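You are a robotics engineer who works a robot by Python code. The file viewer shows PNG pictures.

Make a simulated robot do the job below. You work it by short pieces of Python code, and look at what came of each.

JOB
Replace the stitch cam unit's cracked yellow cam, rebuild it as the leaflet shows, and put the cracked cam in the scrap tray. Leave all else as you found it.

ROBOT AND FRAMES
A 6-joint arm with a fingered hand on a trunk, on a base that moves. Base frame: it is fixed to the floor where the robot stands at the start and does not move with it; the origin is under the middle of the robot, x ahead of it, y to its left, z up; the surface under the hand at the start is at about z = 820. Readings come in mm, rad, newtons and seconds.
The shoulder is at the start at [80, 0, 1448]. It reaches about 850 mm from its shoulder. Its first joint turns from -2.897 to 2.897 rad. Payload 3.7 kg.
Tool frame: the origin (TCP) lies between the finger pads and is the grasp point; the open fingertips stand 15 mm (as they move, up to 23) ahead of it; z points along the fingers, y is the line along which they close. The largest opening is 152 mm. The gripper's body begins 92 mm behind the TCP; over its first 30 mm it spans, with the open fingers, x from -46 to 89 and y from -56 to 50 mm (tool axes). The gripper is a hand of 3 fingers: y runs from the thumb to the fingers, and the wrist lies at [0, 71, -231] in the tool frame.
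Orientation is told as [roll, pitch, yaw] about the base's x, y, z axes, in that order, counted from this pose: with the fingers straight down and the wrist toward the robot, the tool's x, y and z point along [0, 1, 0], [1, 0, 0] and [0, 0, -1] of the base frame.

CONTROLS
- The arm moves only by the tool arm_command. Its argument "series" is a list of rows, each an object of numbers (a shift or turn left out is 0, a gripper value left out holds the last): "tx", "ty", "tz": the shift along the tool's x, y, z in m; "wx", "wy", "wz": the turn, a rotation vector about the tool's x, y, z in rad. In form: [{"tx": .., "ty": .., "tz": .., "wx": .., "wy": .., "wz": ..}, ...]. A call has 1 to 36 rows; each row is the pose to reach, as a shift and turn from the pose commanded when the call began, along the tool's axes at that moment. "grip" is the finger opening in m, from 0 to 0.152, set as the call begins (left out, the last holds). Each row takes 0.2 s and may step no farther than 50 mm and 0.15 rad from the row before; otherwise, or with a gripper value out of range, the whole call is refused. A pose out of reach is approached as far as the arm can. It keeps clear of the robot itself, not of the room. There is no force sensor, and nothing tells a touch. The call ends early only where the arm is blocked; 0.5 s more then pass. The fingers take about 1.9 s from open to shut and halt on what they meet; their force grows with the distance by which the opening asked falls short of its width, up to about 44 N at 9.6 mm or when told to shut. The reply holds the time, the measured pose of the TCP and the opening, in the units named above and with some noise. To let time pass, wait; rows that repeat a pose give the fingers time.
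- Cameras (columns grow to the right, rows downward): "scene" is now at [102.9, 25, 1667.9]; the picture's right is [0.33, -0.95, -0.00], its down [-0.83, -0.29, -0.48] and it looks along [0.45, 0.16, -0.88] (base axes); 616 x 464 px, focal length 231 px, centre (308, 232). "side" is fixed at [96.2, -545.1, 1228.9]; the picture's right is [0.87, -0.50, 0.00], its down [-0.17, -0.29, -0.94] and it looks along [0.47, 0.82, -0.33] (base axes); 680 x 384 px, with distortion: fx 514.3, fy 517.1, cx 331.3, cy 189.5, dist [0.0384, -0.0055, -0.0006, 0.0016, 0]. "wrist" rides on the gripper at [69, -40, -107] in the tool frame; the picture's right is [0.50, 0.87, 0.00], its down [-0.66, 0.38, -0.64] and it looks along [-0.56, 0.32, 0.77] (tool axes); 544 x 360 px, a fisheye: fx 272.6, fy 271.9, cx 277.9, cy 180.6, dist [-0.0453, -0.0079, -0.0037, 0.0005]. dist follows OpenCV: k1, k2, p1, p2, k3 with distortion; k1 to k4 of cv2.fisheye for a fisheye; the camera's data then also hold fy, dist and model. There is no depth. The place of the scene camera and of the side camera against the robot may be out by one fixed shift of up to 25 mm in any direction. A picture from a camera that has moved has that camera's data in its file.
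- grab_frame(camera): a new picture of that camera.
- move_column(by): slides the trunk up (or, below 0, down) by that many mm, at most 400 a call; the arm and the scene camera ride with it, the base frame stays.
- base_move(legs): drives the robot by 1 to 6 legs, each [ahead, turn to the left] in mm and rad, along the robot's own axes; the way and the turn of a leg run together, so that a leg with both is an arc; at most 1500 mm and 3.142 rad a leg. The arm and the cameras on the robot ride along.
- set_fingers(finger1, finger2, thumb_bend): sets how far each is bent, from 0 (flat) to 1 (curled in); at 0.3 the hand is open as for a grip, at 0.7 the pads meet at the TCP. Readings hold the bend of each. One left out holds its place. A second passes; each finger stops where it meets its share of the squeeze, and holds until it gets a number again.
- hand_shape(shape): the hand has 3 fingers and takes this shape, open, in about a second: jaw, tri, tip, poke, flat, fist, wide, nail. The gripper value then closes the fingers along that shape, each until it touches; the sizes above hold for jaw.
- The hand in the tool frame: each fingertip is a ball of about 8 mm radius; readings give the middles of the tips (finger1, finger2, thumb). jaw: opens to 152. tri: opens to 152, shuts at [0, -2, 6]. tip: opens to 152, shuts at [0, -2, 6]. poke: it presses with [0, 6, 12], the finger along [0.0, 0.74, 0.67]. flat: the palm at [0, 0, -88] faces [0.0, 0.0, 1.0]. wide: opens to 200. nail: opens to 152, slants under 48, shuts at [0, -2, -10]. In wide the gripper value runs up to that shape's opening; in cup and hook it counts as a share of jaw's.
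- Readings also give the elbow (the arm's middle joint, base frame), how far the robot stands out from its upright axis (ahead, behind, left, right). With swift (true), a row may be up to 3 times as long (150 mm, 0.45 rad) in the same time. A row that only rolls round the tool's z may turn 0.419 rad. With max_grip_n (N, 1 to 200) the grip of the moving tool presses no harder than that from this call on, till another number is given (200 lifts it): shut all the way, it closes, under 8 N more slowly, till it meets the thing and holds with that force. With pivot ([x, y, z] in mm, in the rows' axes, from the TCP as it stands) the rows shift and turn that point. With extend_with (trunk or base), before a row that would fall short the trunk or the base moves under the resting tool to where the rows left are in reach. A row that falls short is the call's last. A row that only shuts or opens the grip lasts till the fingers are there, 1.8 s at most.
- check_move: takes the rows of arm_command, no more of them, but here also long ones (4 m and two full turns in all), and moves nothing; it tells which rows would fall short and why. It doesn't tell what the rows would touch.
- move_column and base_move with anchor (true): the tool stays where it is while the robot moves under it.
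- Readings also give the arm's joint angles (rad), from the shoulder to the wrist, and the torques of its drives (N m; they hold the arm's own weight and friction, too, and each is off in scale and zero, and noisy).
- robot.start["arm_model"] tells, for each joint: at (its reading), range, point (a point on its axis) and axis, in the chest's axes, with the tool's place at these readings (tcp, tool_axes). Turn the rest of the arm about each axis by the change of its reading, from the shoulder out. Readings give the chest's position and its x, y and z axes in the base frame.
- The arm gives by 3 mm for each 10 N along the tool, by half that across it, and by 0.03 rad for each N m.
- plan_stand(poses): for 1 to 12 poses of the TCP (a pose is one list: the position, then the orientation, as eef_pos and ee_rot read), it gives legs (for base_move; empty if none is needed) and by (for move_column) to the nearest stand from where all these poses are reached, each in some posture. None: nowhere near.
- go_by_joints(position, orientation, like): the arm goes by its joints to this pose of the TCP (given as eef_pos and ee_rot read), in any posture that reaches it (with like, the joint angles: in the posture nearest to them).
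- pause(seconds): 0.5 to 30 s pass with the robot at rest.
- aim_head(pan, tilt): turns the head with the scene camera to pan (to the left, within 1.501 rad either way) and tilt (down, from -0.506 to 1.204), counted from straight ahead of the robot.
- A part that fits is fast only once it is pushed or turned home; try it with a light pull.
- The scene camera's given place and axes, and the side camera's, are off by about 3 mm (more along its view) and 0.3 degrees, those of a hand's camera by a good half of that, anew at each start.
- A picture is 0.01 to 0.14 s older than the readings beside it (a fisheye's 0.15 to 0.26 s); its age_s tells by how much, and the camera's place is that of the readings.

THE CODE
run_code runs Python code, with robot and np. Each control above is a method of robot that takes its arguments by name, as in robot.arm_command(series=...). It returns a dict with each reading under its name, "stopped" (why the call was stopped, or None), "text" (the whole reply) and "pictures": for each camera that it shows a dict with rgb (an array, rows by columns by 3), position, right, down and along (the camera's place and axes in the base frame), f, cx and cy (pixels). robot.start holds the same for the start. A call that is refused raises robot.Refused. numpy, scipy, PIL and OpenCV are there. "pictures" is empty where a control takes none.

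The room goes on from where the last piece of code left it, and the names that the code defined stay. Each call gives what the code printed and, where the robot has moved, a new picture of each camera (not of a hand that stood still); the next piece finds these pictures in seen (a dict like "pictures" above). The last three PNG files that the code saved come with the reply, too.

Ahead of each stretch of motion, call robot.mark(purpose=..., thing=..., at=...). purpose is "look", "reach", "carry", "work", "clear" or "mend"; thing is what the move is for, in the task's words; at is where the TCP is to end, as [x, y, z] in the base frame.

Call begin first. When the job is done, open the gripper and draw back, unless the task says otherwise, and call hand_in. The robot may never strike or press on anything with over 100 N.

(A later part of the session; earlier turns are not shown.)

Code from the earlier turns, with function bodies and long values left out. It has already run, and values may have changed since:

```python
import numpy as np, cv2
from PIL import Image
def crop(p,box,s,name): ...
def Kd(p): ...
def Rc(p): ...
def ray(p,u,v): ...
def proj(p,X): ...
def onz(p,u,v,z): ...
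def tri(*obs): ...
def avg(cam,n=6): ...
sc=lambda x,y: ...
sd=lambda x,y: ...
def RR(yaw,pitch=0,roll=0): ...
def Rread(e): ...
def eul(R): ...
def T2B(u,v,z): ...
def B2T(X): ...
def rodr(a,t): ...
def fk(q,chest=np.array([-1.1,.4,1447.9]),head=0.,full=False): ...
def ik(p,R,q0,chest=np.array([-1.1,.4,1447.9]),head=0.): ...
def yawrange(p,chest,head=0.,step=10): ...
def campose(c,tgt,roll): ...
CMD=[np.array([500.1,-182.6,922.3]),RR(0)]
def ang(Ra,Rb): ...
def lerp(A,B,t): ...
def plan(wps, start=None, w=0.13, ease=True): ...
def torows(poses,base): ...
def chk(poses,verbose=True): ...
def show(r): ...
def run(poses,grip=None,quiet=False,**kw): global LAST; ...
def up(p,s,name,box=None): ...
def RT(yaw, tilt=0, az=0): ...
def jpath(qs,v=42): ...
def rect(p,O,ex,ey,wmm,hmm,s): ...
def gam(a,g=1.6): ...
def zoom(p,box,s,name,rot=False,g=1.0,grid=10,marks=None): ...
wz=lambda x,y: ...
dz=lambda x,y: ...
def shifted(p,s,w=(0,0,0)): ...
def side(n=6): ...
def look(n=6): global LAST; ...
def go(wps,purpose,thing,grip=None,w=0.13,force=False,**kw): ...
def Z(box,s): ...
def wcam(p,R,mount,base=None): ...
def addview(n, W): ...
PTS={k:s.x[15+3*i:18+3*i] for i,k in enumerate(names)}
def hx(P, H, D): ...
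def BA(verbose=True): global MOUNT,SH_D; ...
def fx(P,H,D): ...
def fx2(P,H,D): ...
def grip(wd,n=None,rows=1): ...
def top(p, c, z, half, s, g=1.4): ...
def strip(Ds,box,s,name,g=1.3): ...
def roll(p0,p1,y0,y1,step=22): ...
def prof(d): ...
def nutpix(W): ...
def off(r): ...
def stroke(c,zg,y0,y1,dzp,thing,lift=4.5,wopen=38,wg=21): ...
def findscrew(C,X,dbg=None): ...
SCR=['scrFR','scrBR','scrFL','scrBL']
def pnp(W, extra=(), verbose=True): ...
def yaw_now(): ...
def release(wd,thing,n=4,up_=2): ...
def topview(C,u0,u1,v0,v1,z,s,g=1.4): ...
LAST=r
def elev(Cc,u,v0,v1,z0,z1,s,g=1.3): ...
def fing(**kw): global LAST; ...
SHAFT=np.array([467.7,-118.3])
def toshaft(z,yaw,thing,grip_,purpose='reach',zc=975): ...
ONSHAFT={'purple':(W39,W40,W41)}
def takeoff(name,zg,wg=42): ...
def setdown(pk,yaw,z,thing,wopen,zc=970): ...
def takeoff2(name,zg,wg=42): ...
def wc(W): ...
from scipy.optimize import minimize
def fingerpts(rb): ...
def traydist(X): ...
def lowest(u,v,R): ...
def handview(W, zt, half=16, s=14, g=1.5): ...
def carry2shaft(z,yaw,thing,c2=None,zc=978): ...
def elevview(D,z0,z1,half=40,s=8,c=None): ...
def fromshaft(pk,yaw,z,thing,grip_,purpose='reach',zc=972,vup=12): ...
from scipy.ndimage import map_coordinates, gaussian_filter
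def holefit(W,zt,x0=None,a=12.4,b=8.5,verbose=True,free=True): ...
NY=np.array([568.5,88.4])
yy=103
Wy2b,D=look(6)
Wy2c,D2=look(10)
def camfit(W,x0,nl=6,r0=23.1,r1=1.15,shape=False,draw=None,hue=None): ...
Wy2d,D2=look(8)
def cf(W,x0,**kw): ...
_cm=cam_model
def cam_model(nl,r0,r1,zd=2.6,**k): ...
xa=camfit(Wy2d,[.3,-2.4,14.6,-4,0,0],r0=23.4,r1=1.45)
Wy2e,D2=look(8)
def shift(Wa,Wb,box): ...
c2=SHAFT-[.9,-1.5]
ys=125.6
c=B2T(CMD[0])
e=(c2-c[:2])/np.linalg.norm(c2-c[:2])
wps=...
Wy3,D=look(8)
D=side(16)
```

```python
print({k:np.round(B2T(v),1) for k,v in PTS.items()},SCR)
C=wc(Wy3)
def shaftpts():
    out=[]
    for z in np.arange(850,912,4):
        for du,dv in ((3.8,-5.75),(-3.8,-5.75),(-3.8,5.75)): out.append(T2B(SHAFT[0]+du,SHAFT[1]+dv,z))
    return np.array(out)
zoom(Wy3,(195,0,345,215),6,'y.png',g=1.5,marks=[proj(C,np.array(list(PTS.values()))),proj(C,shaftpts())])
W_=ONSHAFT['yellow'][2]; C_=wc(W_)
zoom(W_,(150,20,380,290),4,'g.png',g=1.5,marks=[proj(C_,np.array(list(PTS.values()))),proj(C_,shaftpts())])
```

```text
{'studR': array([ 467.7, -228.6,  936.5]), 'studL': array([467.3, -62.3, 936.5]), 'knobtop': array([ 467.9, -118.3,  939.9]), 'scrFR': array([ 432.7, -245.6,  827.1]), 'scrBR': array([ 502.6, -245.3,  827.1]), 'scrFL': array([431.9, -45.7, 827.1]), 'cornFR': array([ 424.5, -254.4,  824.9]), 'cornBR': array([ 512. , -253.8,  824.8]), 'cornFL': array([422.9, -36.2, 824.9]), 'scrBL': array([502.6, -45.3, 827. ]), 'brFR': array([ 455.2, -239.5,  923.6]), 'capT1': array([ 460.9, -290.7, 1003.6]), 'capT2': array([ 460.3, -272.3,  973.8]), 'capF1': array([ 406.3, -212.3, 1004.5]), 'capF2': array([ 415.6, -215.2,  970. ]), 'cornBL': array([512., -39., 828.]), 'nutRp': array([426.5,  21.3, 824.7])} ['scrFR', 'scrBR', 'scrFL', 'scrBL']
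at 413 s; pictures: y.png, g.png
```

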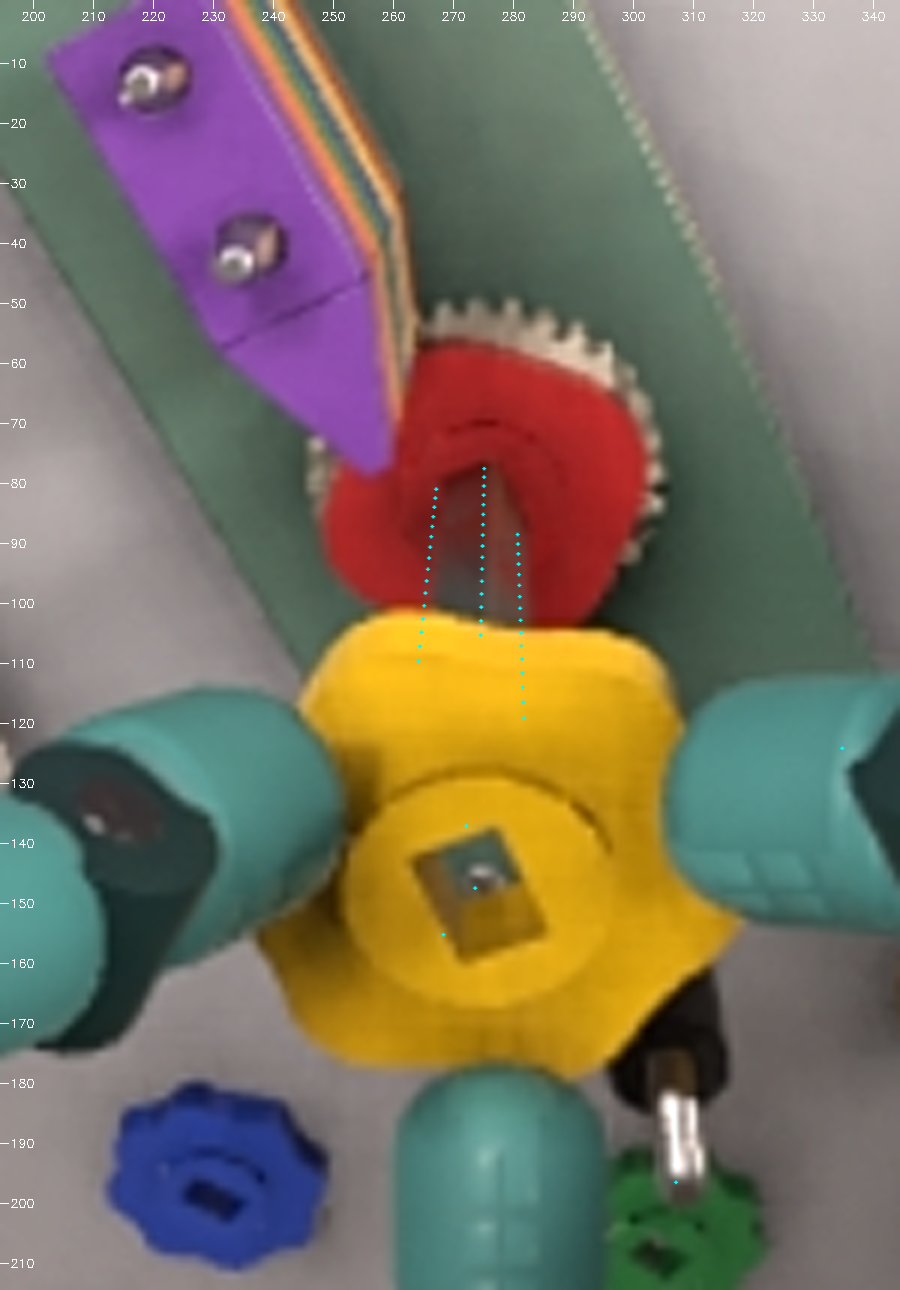

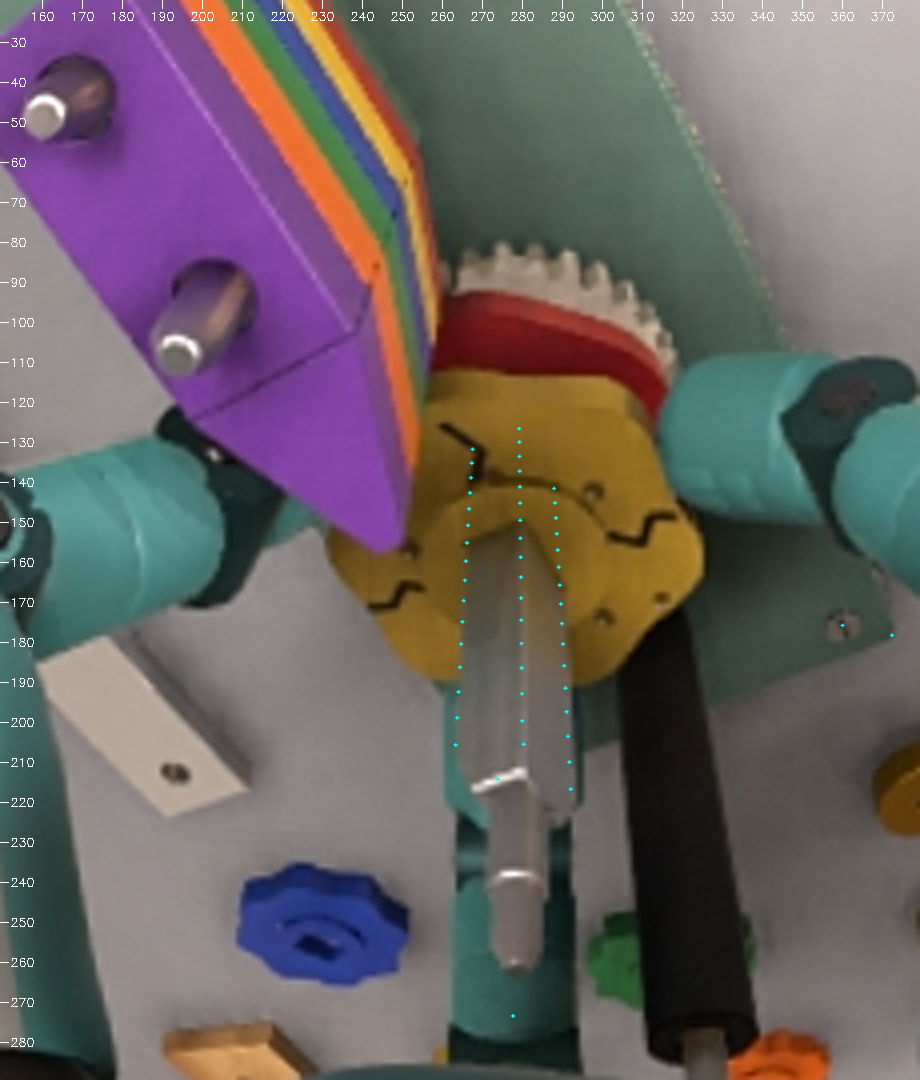

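```python
c2=np.array([466.7,-116.4])
go([(T2B(*c2,941.5),RT(ys),4)],'carry','new yellow cam')
Wy4,D=look(8); C=wc(Wy4); print(LAST['gripper_width'],LAST['joint torques'],shift(Wy3,Wy4,(258,126,298,135)))
D=side(16)
Image.fromarray(handview(Wy4,15.5,24,18)).save('y.png'); Image.fromarray(elevview(D,890,950,35,12)).save('s.png')
zoom(Wy4,(225,70,335,200),7,'g.png',g=1.5,marks=[proj(C,shaftpts())])
```

```text
t 414.9 T [ 466.96 -117.37  939.8 ] cmdT [ 466.7 -116.4  941.5] rpy [  0.11   0.   146.62] yaw_t 125.8 w 41.2 stop None chest z 1374.3
   q [-0.28  0.24  1.93 -0.51 -1.66 -2.46] tau [-0.32  8.27  5.96 -0.43  0.42  0.01] tips [[21.5, 13.0, 4.1], [-21.3, 11.7, 4.3], [0.1, -25.7, 4.1]]
  look: eef [ 466.99 -117.27  940.  ] eef-cmd [ 0.29 -0.87 -1.5 ] rot err [0.   0.   0.11] cam [  68.94  -38.07 -106.5 ]
41.2 [-0.4, 8.92, 0.65, 5.6, -0.48, 0.34, 0.0] [-0.37  0.04]
at 415 s; pictures: scene, wrist, side, y.png, s.png, g.png
```

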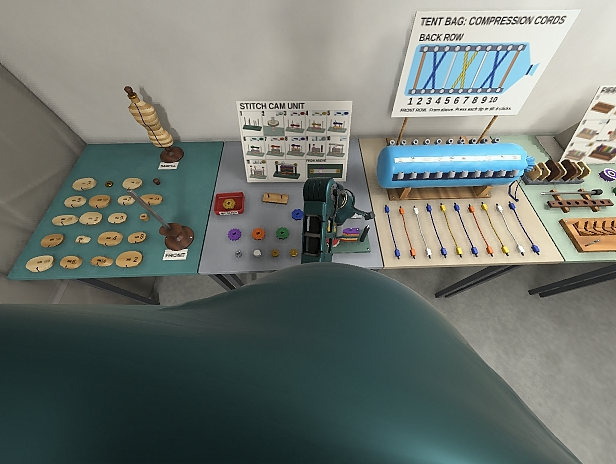

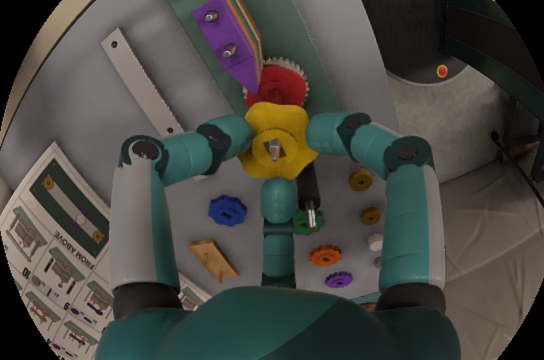

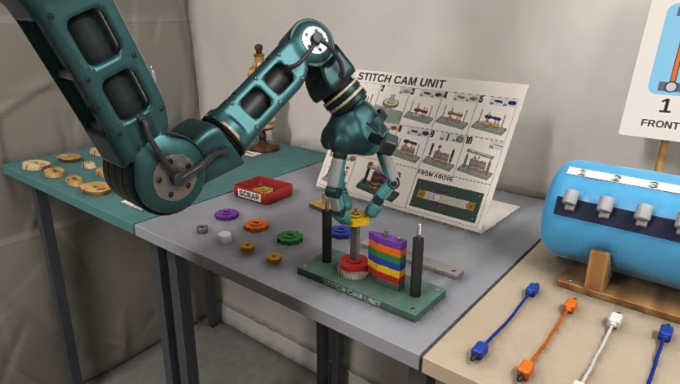

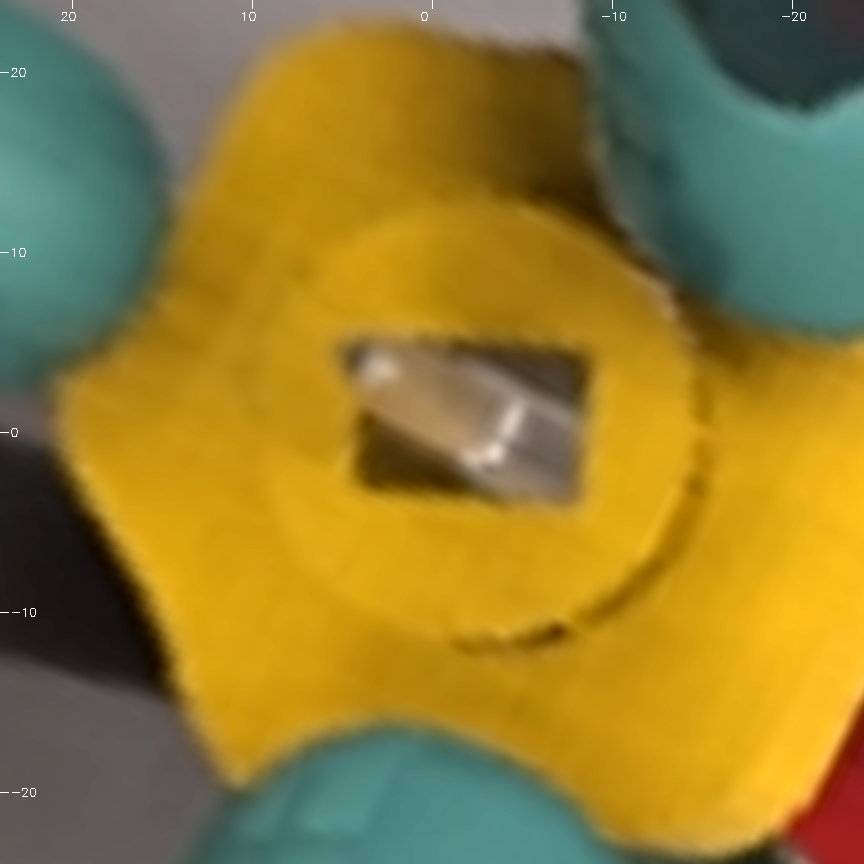

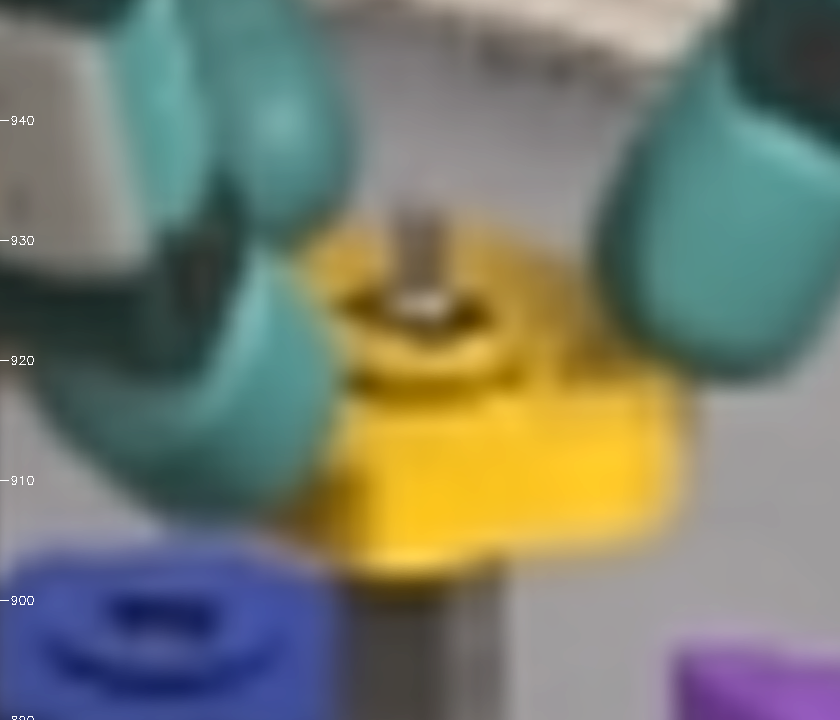

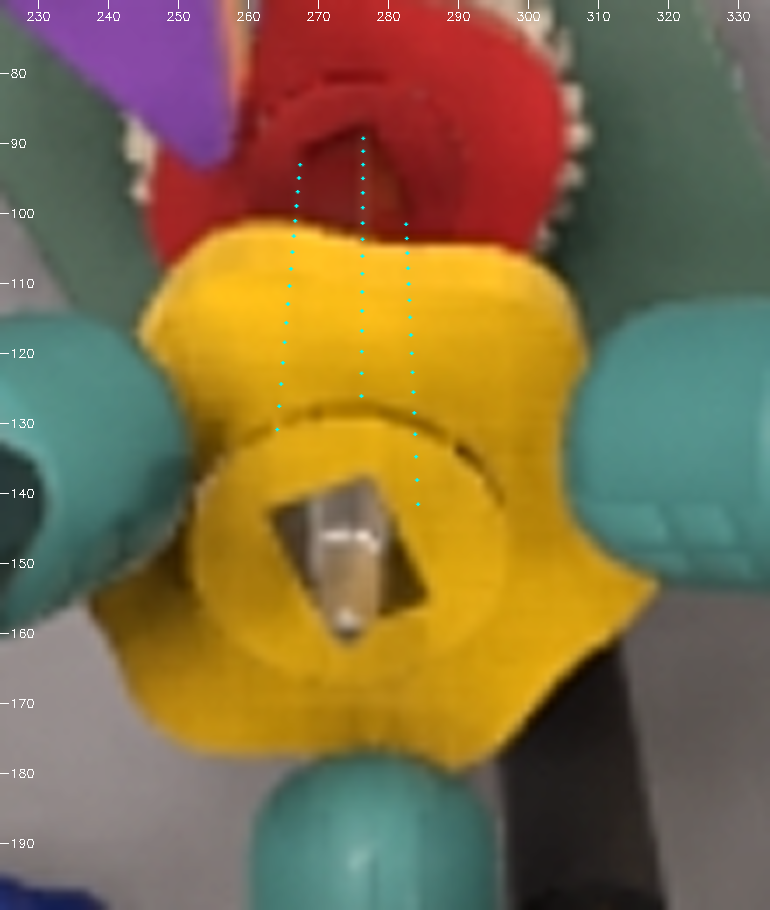

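```python
c2=np.array([467.1,-117.2])
robot.mark(purpose='carry',thing='new yellow cam',at=T2B(*c2,935).tolist())
run([(T2B(*c2,z),RT(ys)) for z in (940,938.8,937.5,936.3,935)])
Wy5,D=look(8); C=wc(Wy5); print(LAST['gripper_width'],LAST['joint torques'],shift(Wy4,Wy5,(258,126,298,135)))
D=side(16)
Image.fromarray(handview(Wy5,15.5,24,18)).save('y.png'); Image.fromarray(elevview(D,890,950,35,12)).save('s.png')
```

```text
t 416.6 T [ 466.54 -118.17  934.6 ] cmdT [ 467.1 -117.2  935. ] rpy [  0.11  -0.11 146.51] yaw_t 125.7 w 41.2 stop None chest z 1374.5
   q [-0.27  0.24  1.92 -0.51 -1.64 -2.46] tau [-0.61  9.32  5.29 -0.3   0.87  0.24] tips [[21.5, 13.0, 4.1], [-21.3, 11.7, 4.3], [0.1, -25.7, 4.1]]
  look: eef [ 466.54 -118.17  934.6 ] eef-cmd [-0.56 -0.97 -0.4 ] rot err [-0.1   0.06  0.11] cam [  68.77  -39.37 -106.96]
41.2 [-0.8, 9.4, 0.51, 5.89, -0.17, 0.91, 0.25] [-0.02 -0.04]
at 417 s; pictures: scene, wrist, side, y.png, s.png
```

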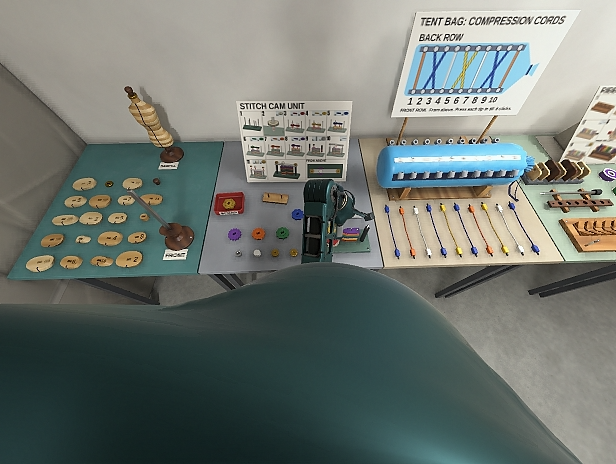

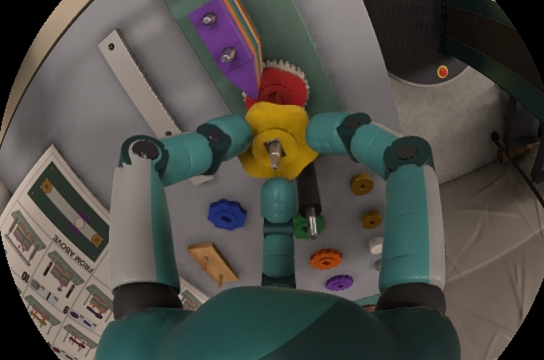

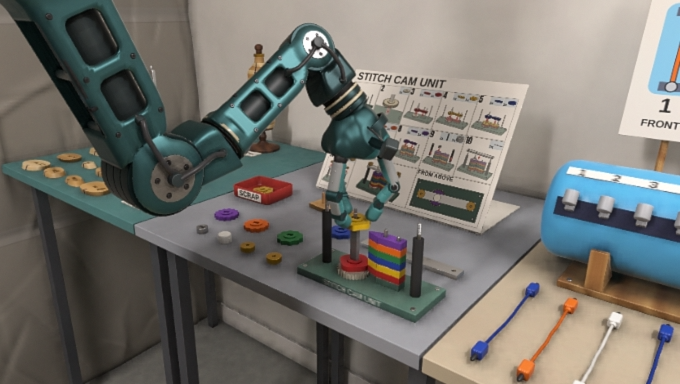

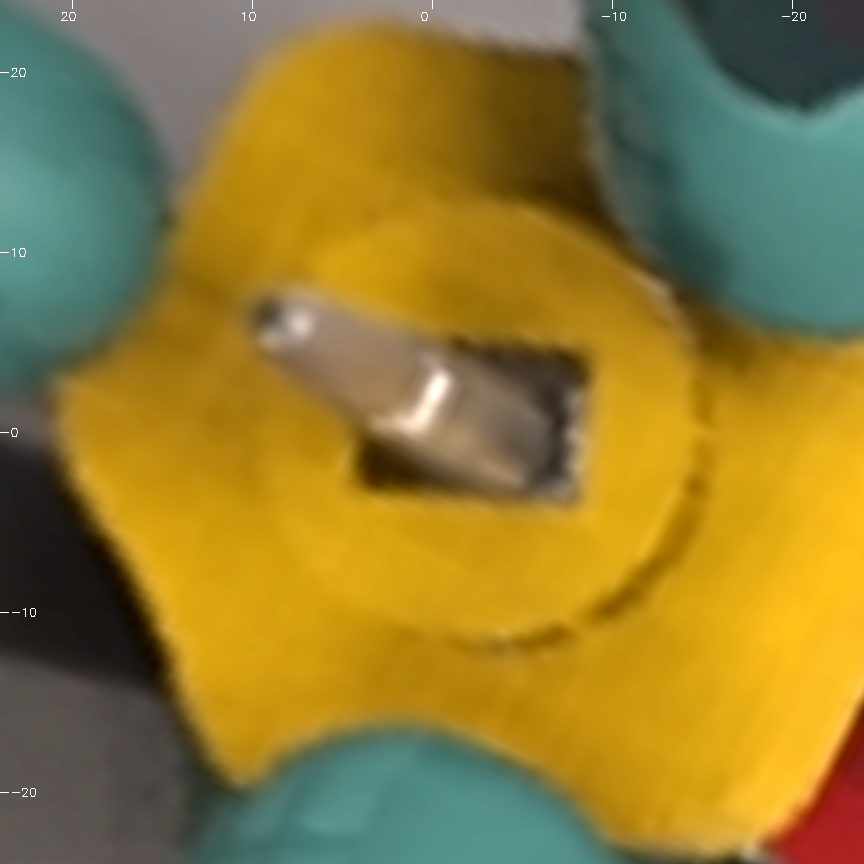

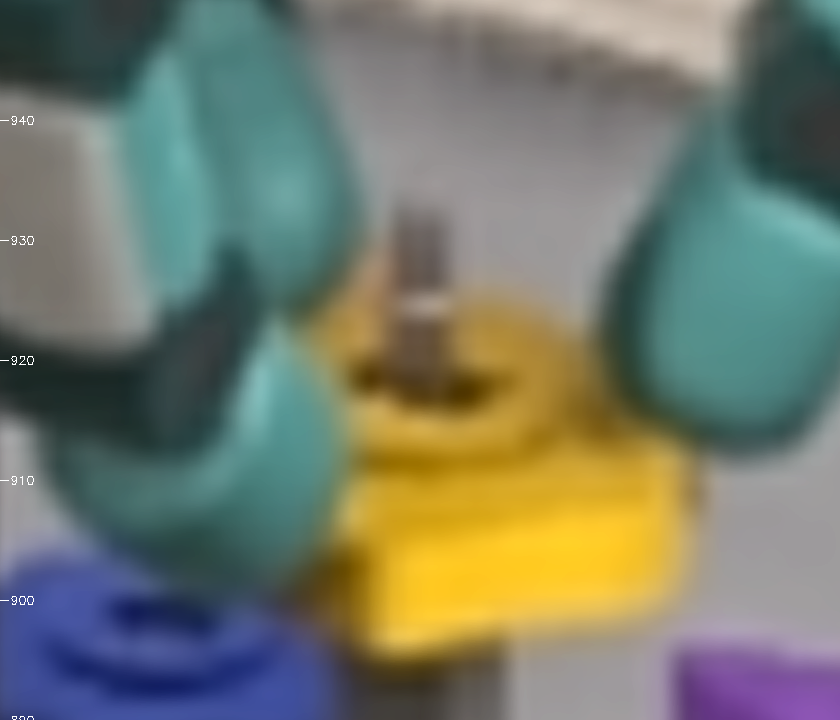

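```python
c2=np.array([467.0,-117.3])
go([(T2B(*c2,921),RT(ys),3.5)],'carry','new yellow cam')
Wy6,D=look(6); print(LAST['gripper_width'],LAST['joint torques'],shift(Wy5,Wy6,(258,126,298,135)))
dz=B2T(Wy6['eef'])[2]-921
if dz<2.2:
    go([(T2B(*c2,880),RT(ys),6,0),(T2B(*c2,873.5),RT(ys),2.5)],'carry','new yellow cam')
    Wy7,D=look(6); print(LAST['gripper_width'],LAST['joint torques'],shift(Wy5,Wy7,(258,126,298,135)))
    strip([Wy6,Wy7],(180,60,380,240),3.5,'y.png')
D=side(16); Image.fromarray(elevview(D,820,930,55,8)).save('s.png')
```

```text
t 418.7 T [ 466.28 -116.9   921.1 ] cmdT [ 467.  -117.3  921. ] rpy [  0.11   0.   146.62] yaw_t 125.8 w 41.2 stop None chest z 1374.5
   q [-0.28  0.22  1.88 -0.51 -1.6  -2.43] tau [-0.68  9.16  5.89 -0.24  1.08  0.31] tips [[21.5, 13.0, 4.1], [-21.3, 11.7, 4.3], [0.1, -25.7, 4.1]]
  look: eef [ 466.28 -116.9   920.8 ] eef-cmd [-0.72  0.4  -0.2 ] rot err [-0.1   0.06  0.22] cam [  69.05  -39.84 -107.26]
41.2 [-0.77, 9.46, 0.2, 5.82, -0.29, 1.02, 0.26] [-0.07  0.01]
t 421.5 T [ 465.72 -118.08  875.6 ] cmdT [ 467.  -117.3  873.5] rpy [  0.     0.11 146.51] yaw_t 125.7 w 41.2 stop None chest z 1374.3
   q [-0.27  0.18  1.76 -0.51 -1.45 -2.35] tau [-0.79  7.53  4.84 -0.16  0.51  0.18] tips [[21.5, 13.0, 4.1], [-21.3, 11.7, 4.3], [0.1, -25.7, 4.1]]
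  look: eef [ 465.72 -118.08  875.6 ] eef-cmd [-1.28 -0.78  2.1 ] rot err [-0.16 -0.03  0.11] cam [  68.38  -39.81 -106.78]
41.2 [-0.9, 7.59, 0.52, 4.64, -0.16, 0.57, 0.18] [-0.17  0.17]
at 422 s; pictures: scene, wrist, side, y.png, s.png
```

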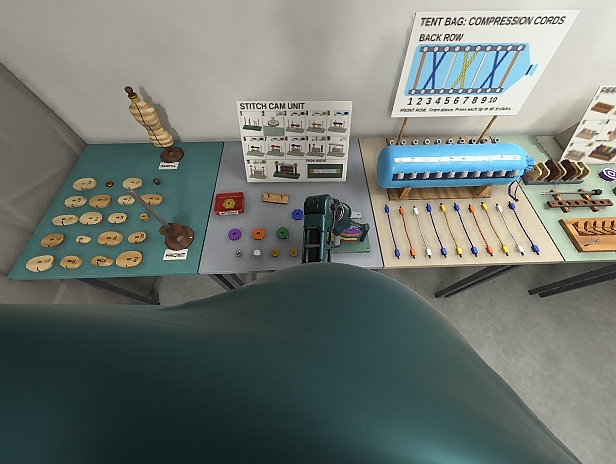

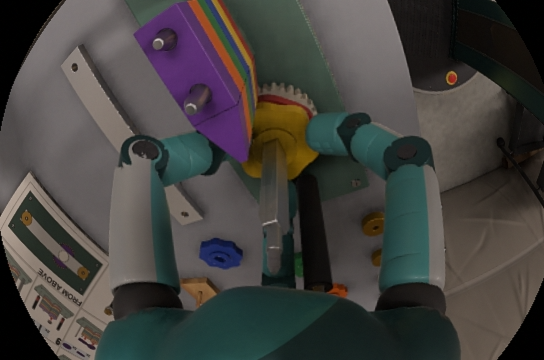

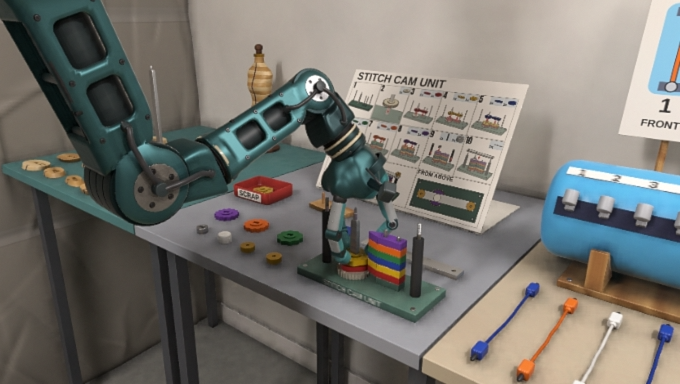

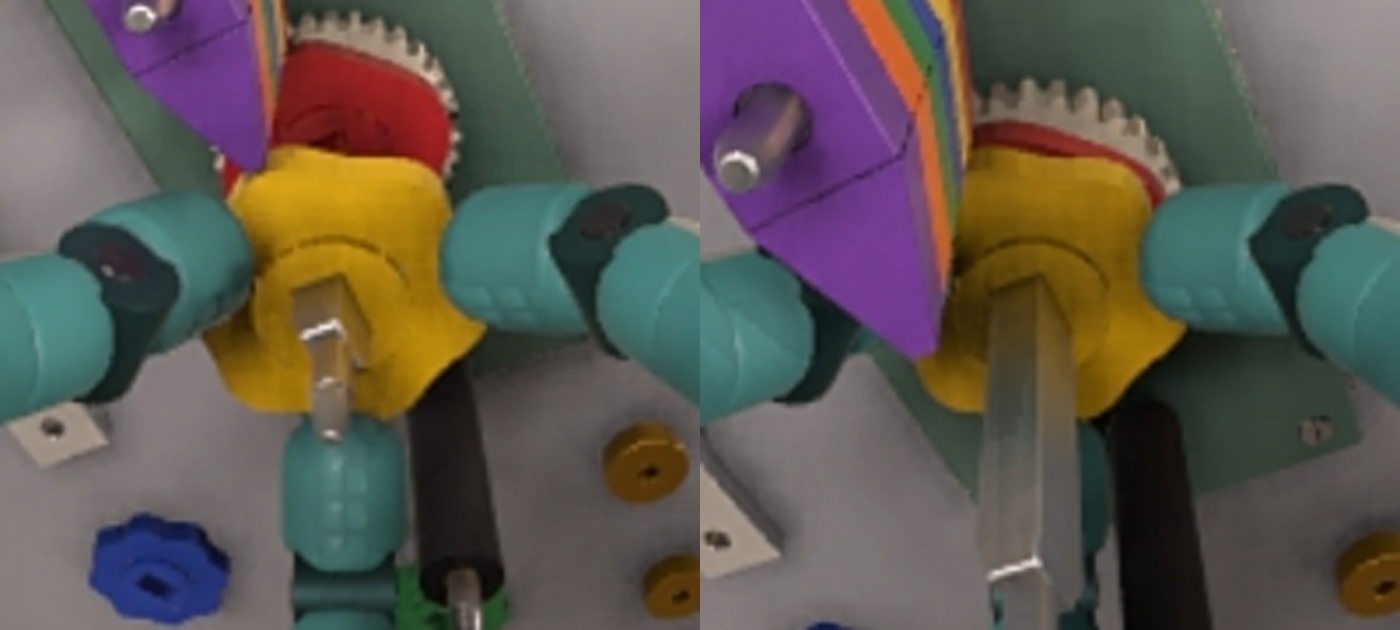

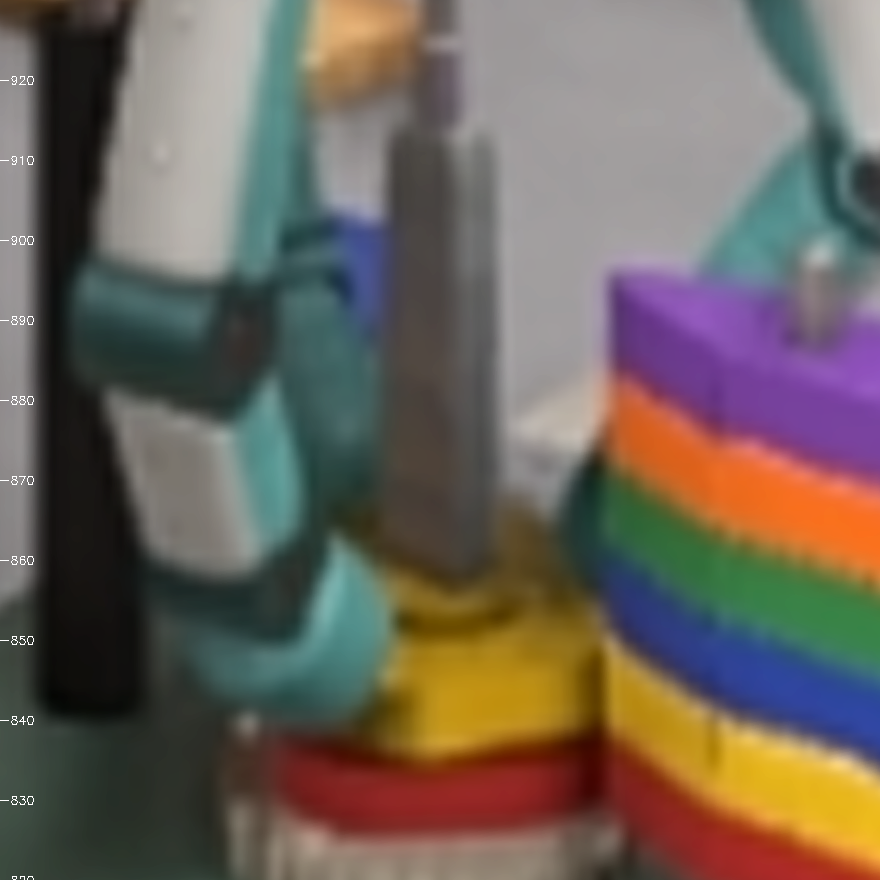

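```python
robot.mark(purpose='clear',thing='new yellow cam',at=T2B(*SHAFT,975).tolist())
run([(T2B(467.3,-117.8,z),RT(ys)) for z in (875.5,876,877)],grip=58,quiet=True)
go([(T2B(*SHAFT,890),RT(124),8,0),(T2B(*SHAFT,976),RT(124),22)],'clear','new yellow cam')
D=side(12); e1=elevview(D,820,930,55,6)
r=robot.hand_shape(shape='nail'); LAST=r; print(r['fingertips'],r['bend'],r['gripper_width'])
Image.fromarray(e1).save('s.png')
```

```text
t 424.9 T [ 466.11 -117.9   976.4 ] cmdT [ 467.7 -118.3  976. ] rpy [ -0.17   0.11 145.02] yaw_t 124.2 w 59.3 stop None chest z 1372.6
   q [-0.28  0.3   2.   -0.53 -1.78 -2.51] tau [-0.42  9.35  5.27 -0.46  0.31 -0.11] tips [[31.4, 19.3, 6.1], [-31.7, 19.3, 6.5], [-0.2, -37.0, 6.3]]
[[72.7, 41.3, 7.6], [-71.2, 41.6, 6.1], [0.1, -83.9, 7.7]] [0.31, 0.3, 0.32] 143.0
at 426 s; pictures: scene, wrist, side, s.png
```

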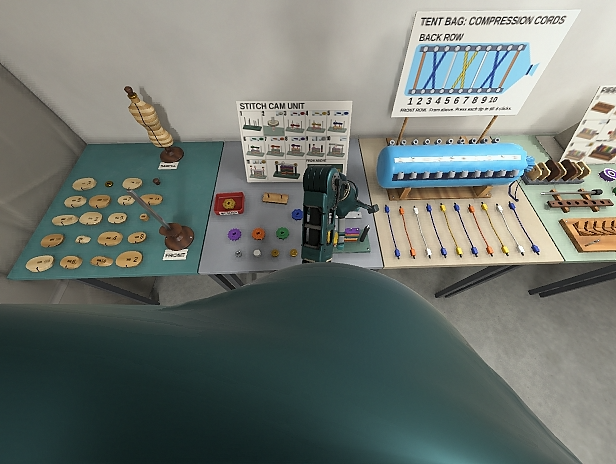

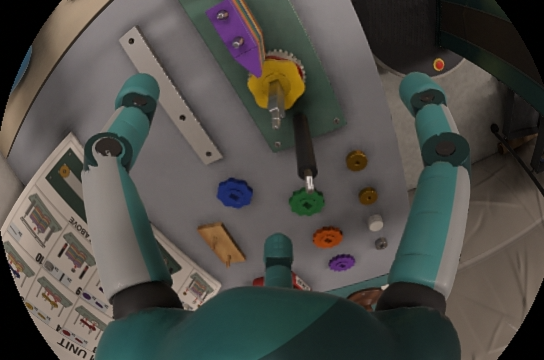

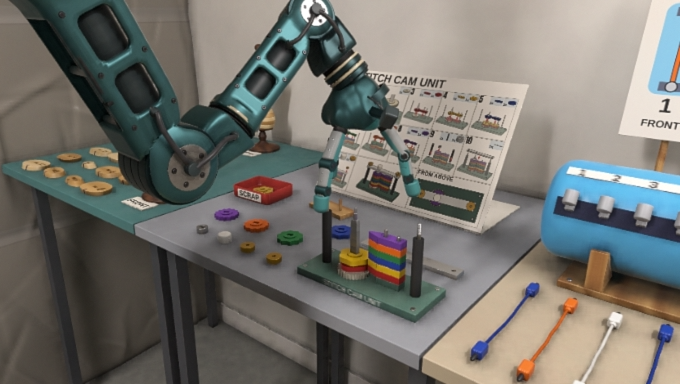

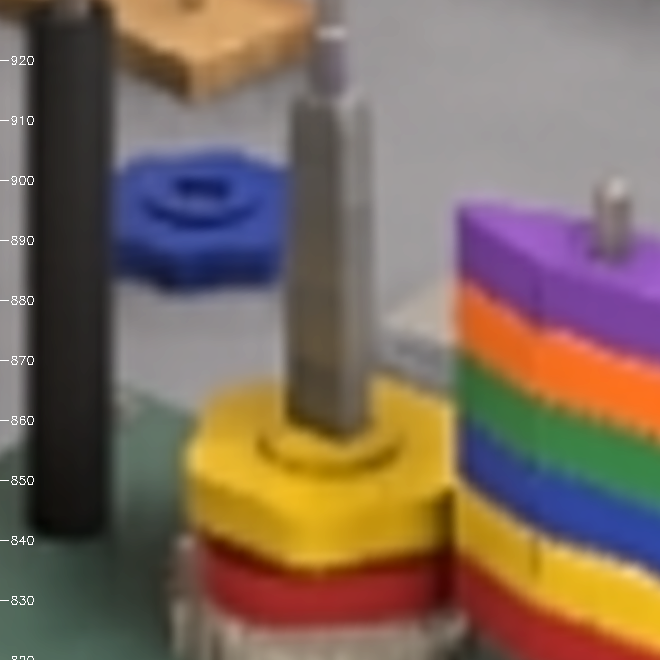

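```python
pb=np.array([590.3,4.9]); yb=150
c=B2T(CMD[0]); e=(pb-c[:2])/np.linalg.norm(pb-c[:2])
go([(T2B(*(c[:2]+e*85),976),RT(134),30,22),(T2B(*(pb-e*8),900),RT(yb),32,25),(T2B(*pb,858),RT(yb),16)],'reach','blue cam',grip=54)
W,D=look(6); print(W['tips'],np.linalg.norm(W['tips'][:,:2],axis=1),LAST['bend'],LAST['gripper_width'])
zt=B2T(W['eef'])[2]-823.5; holefit(W,zt)
Image.fromarray(handview(W,zt,45,8)).save('y.png'); Image.fromarray(elevview(side(12),790,900,70,8,c=pb)).save('s.png')
```

```text
t 428.2 T [591.66   4.49 857.5 ] cmdT [590.3   4.9 858. ] rpy [ -0.11   0.   170.8 ] yaw_t 150.0 w 54.1 stop None chest z 1372.7
   q [-0.51  0.5   1.19 -0.45 -1.15 -2.4 ] tau [-0.44 11.57  6.63 -0.47  0.26 -0.02] tips [[29.7, 17.9, -5.7], [-29.6, 16.6, -6.6], [-0.1, -35.4, -4.2]]
  look: eef [591.29   4.1  857.5 ] eef-cmd [ 0.99 -0.8  -0.5 ] rot err [ 0.11 -0.02 -0.  ] cam [  69.65  -38.37 -106.64]
[[ 29.7  17.8  -5.4]
 [-30.9  17.7  -5.4]
 [  0.2 -35.2  -7.1]] [34.63 35.61 35.2 ] [0.59, 0.59, 0.46] 54.0
  hole at zt 34.0: du -0.20 dv 1.35 ang -0.0 size 12.40 x 8.50
at 429 s; pictures: scene, wrist, side, y.png, s.png
```

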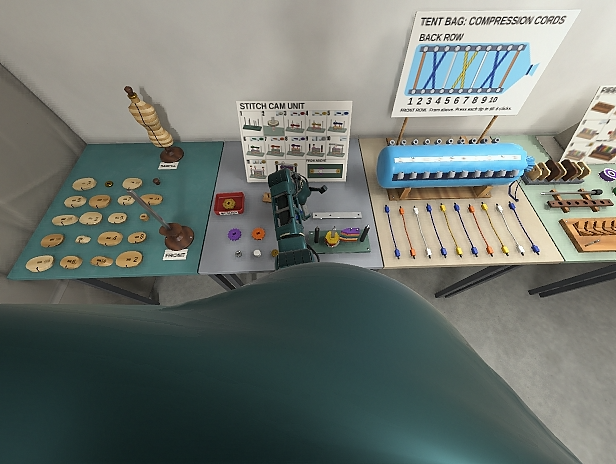

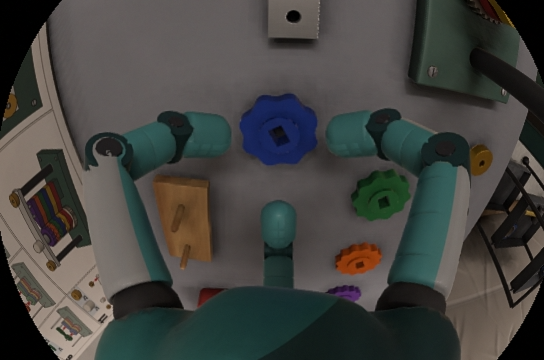

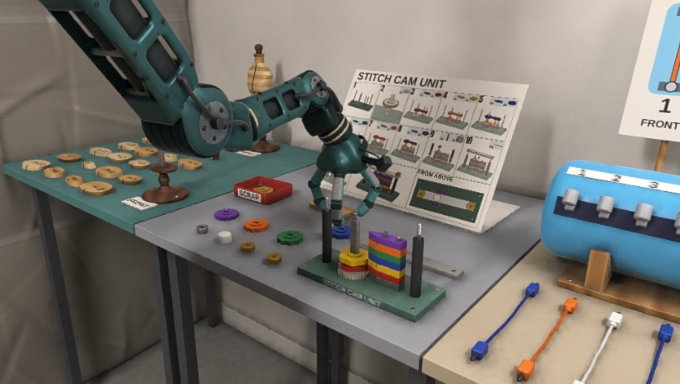

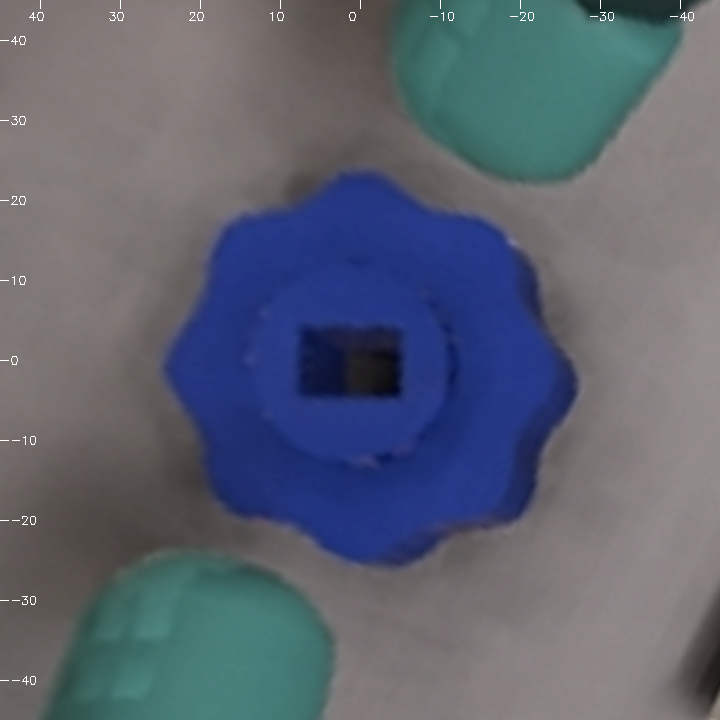

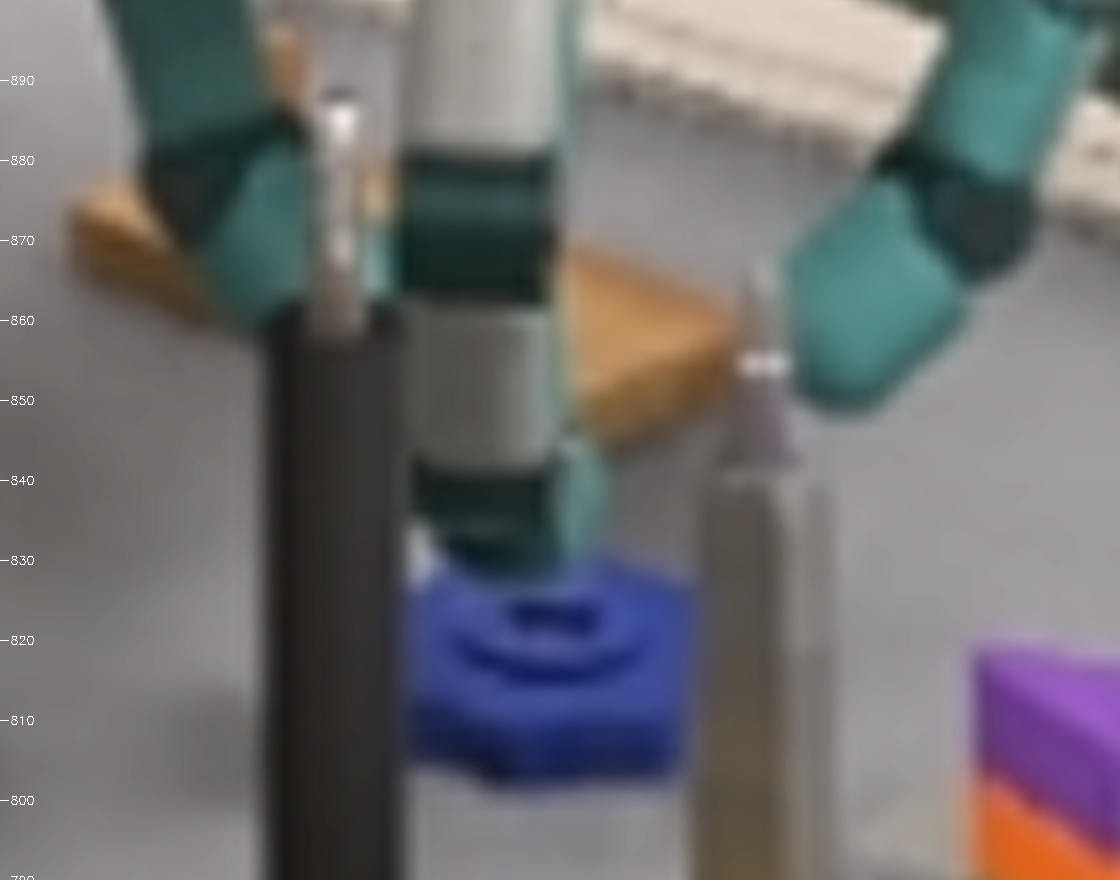

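```python
pb=np.array([590.3,5.0])
go([(T2B(*pb,832),RT(yb),9,0),(T2B(*pb,823),RT(yb),3)],'reach','blue cam',grip=57)
Wb0,D=look(6); print(Wb0['tips'],np.linalg.norm(Wb0['tips'][:,:2],axis=1),LAST['joint torques'],LAST['gripper_width'])
zt=B2T(Wb0['eef'])[2]-823.5; holefit(Wb0,zt)
Image.fromarray(handview(Wb0,zt,45,8)).save('y.png'); Image.fromarray(elevview(side(12),790,870,70,8,c=pb)).save('s.png')
```

```text
t 430.4 T [590.42   5.18 825.7 ] cmdT [590.3   5.  823. ] rpy [ -0.4    0.23 170.86] yaw_t 150.1 w 55.6 stop None chest z 1374.6
   q [-0.51  0.51  1.05 -0.49 -1.03 -2.33] tau [-0.75 10.51  4.1  -0.1   0.01 -0.01] tips [[31.8, 18.3, -4.2], [-31.7, 18.2, -4.3], [0.0, -37.2, -4.0]]
  look: eef [590.42   5.18 825.7 ] eef-cmd [0.12 0.18 2.7 ] rot err [ 0.36 -0.29  0.06] cam [  68.42  -40.22 -105.62]
[[ 31.8  18.3  -4.2]
 [-31.7  18.2  -4.3]
 [  0.  -37.2  -4. ]] [36.69 36.55 37.2 ] [-0.75, 10.05, 0.57, 3.93, -0.07, 0.12, -0.02] 55.4
  hole at zt 2.2: du -0.02 dv 0.80 ang -1.1 size 12.62 x 8.54
at 431 s; pictures: scene, wrist, side, y.png, s.png
```

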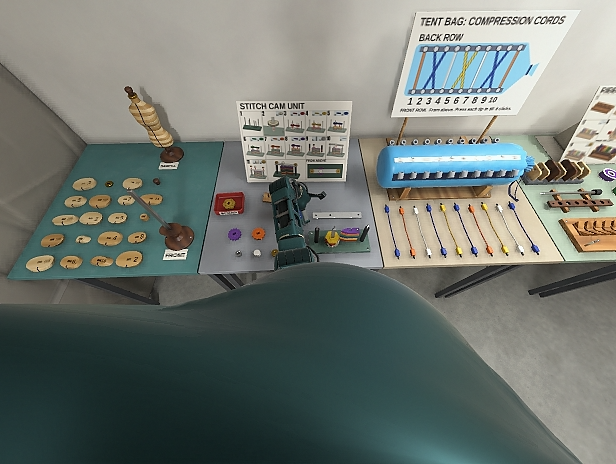

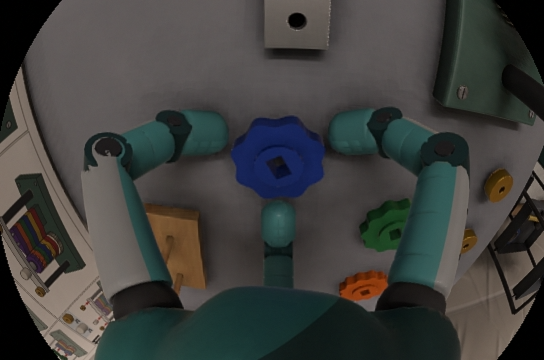

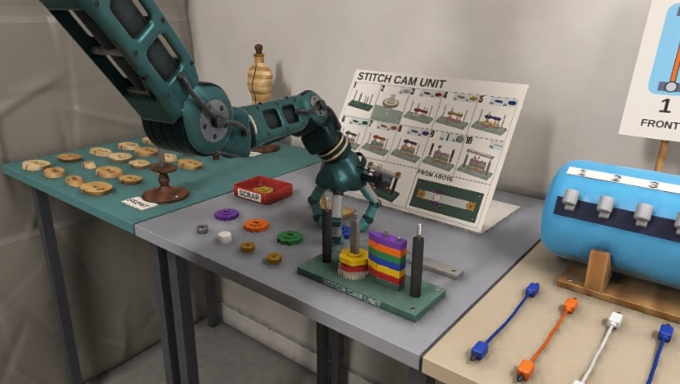

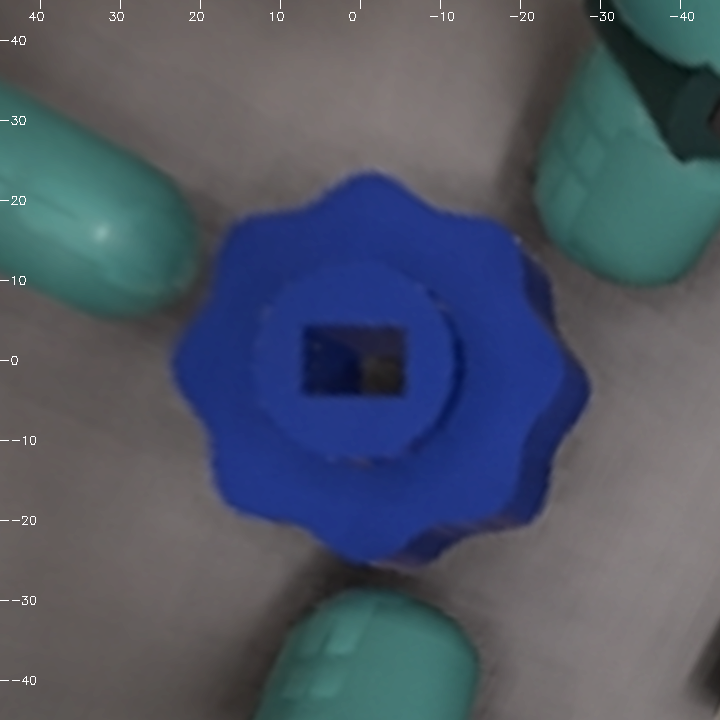

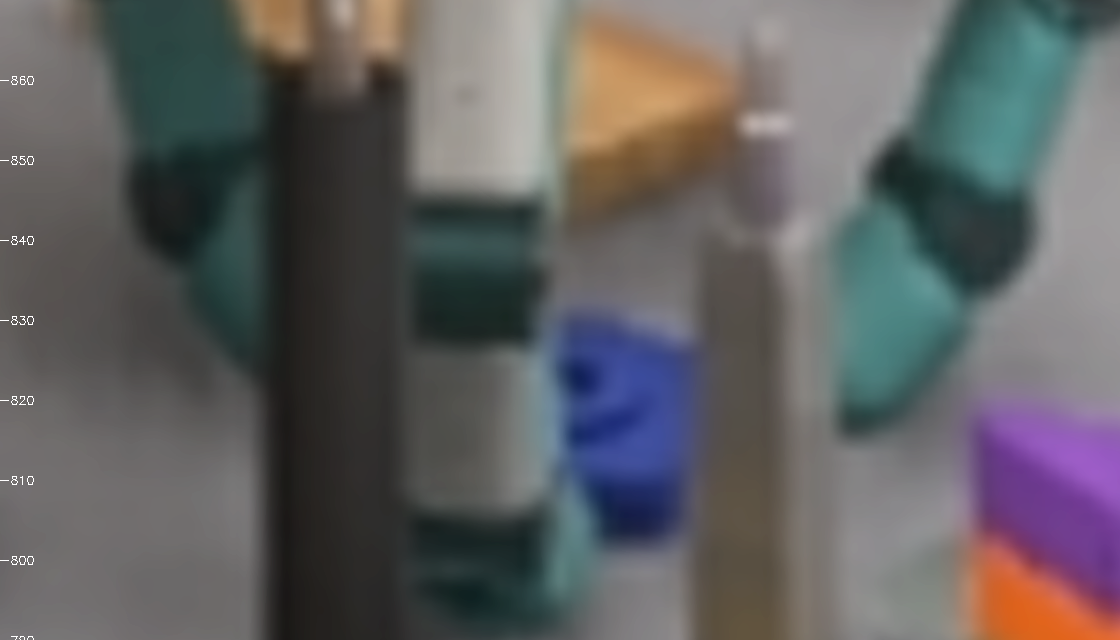

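```python
robot.mark(purpose='reach',thing='blue cam',at=T2B(*pb,818.5).tolist())
run([(T2B(*pb,820.5),RT(yb)),(T2B(*pb,819),RT(yb))],grip=49,max_grip_n=15)
run([(T2B(*pb,818.5),RT(yb))],grip=0,max_grip_n=6)
Wb1,D=look(6); print(Wb1['tips'],np.linalg.norm(Wb1['tips'][:,:2],axis=1),LAST['joint torques'],LAST['gripper_width'])
zt=B2T(Wb1['eef'])[2]-823.5; holefit(Wb1,zt)
Image.fromarray(handview(Wb1,zt,45,8)).save('y.png'); Image.fromarray(elevview(side(12),790,870,70,8,c=pb)).save('s.png')
```

```text
t 431.8 T [589.7    6.95 820.8 ] cmdT [590.3   5.  819. ] rpy [ -0.17   0.   170.91] yaw_t 150.1 w 36.7 stop None chest z 1374.4
   q [-0.51  0.52  1.02 -0.49 -1.01 -2.32] tau [-0.33 10.73  4.43 -0.39  0.34  0.01] tips [[26.0, 15.1, -8.3], [-26.7, 14.5, -7.6], [0.1, -30.7, -8.7]]
t 432.5 T [589.98   6.84 820.7 ] cmdT [590.3   5.  818.5] rpy [ -0.23   0.   170.91] yaw_t 150.1 w 43.1 stop None chest z 1374.4
   q [-0.51  0.52  1.02 -0.49 -1.01 -2.32] tau [-0.31 10.57  4.47 -0.32  0.14 -0.01] tips [[26.0, 15.1, -8.3], [-26.7, 14.5, -7.6], [-1.5, -31.6, -7.6]]
  look: eef [590.11   6.9  821.  ] eef-cmd [-0.19  1.9   2.5 ] rot err [ 0.23 -0.04  0.11] cam [  70.76  -41.16 -107.28]
[[ 26.   15.1  -8.3]
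 [-26.7  14.5  -8. ]
 [ -1.5 -31.6  -7.6]] [30.07 30.38 31.64] [-0.4, 10.48, 0.58, 4.59, -0.22, 0.12, -0.12] 46.1
  hole at zt -2.5: du 0.21 dv 0.87 ang -1.6 size 12.43 x 8.64
at 433 s; pictures: scene, wrist, side, y.png, s.png
```

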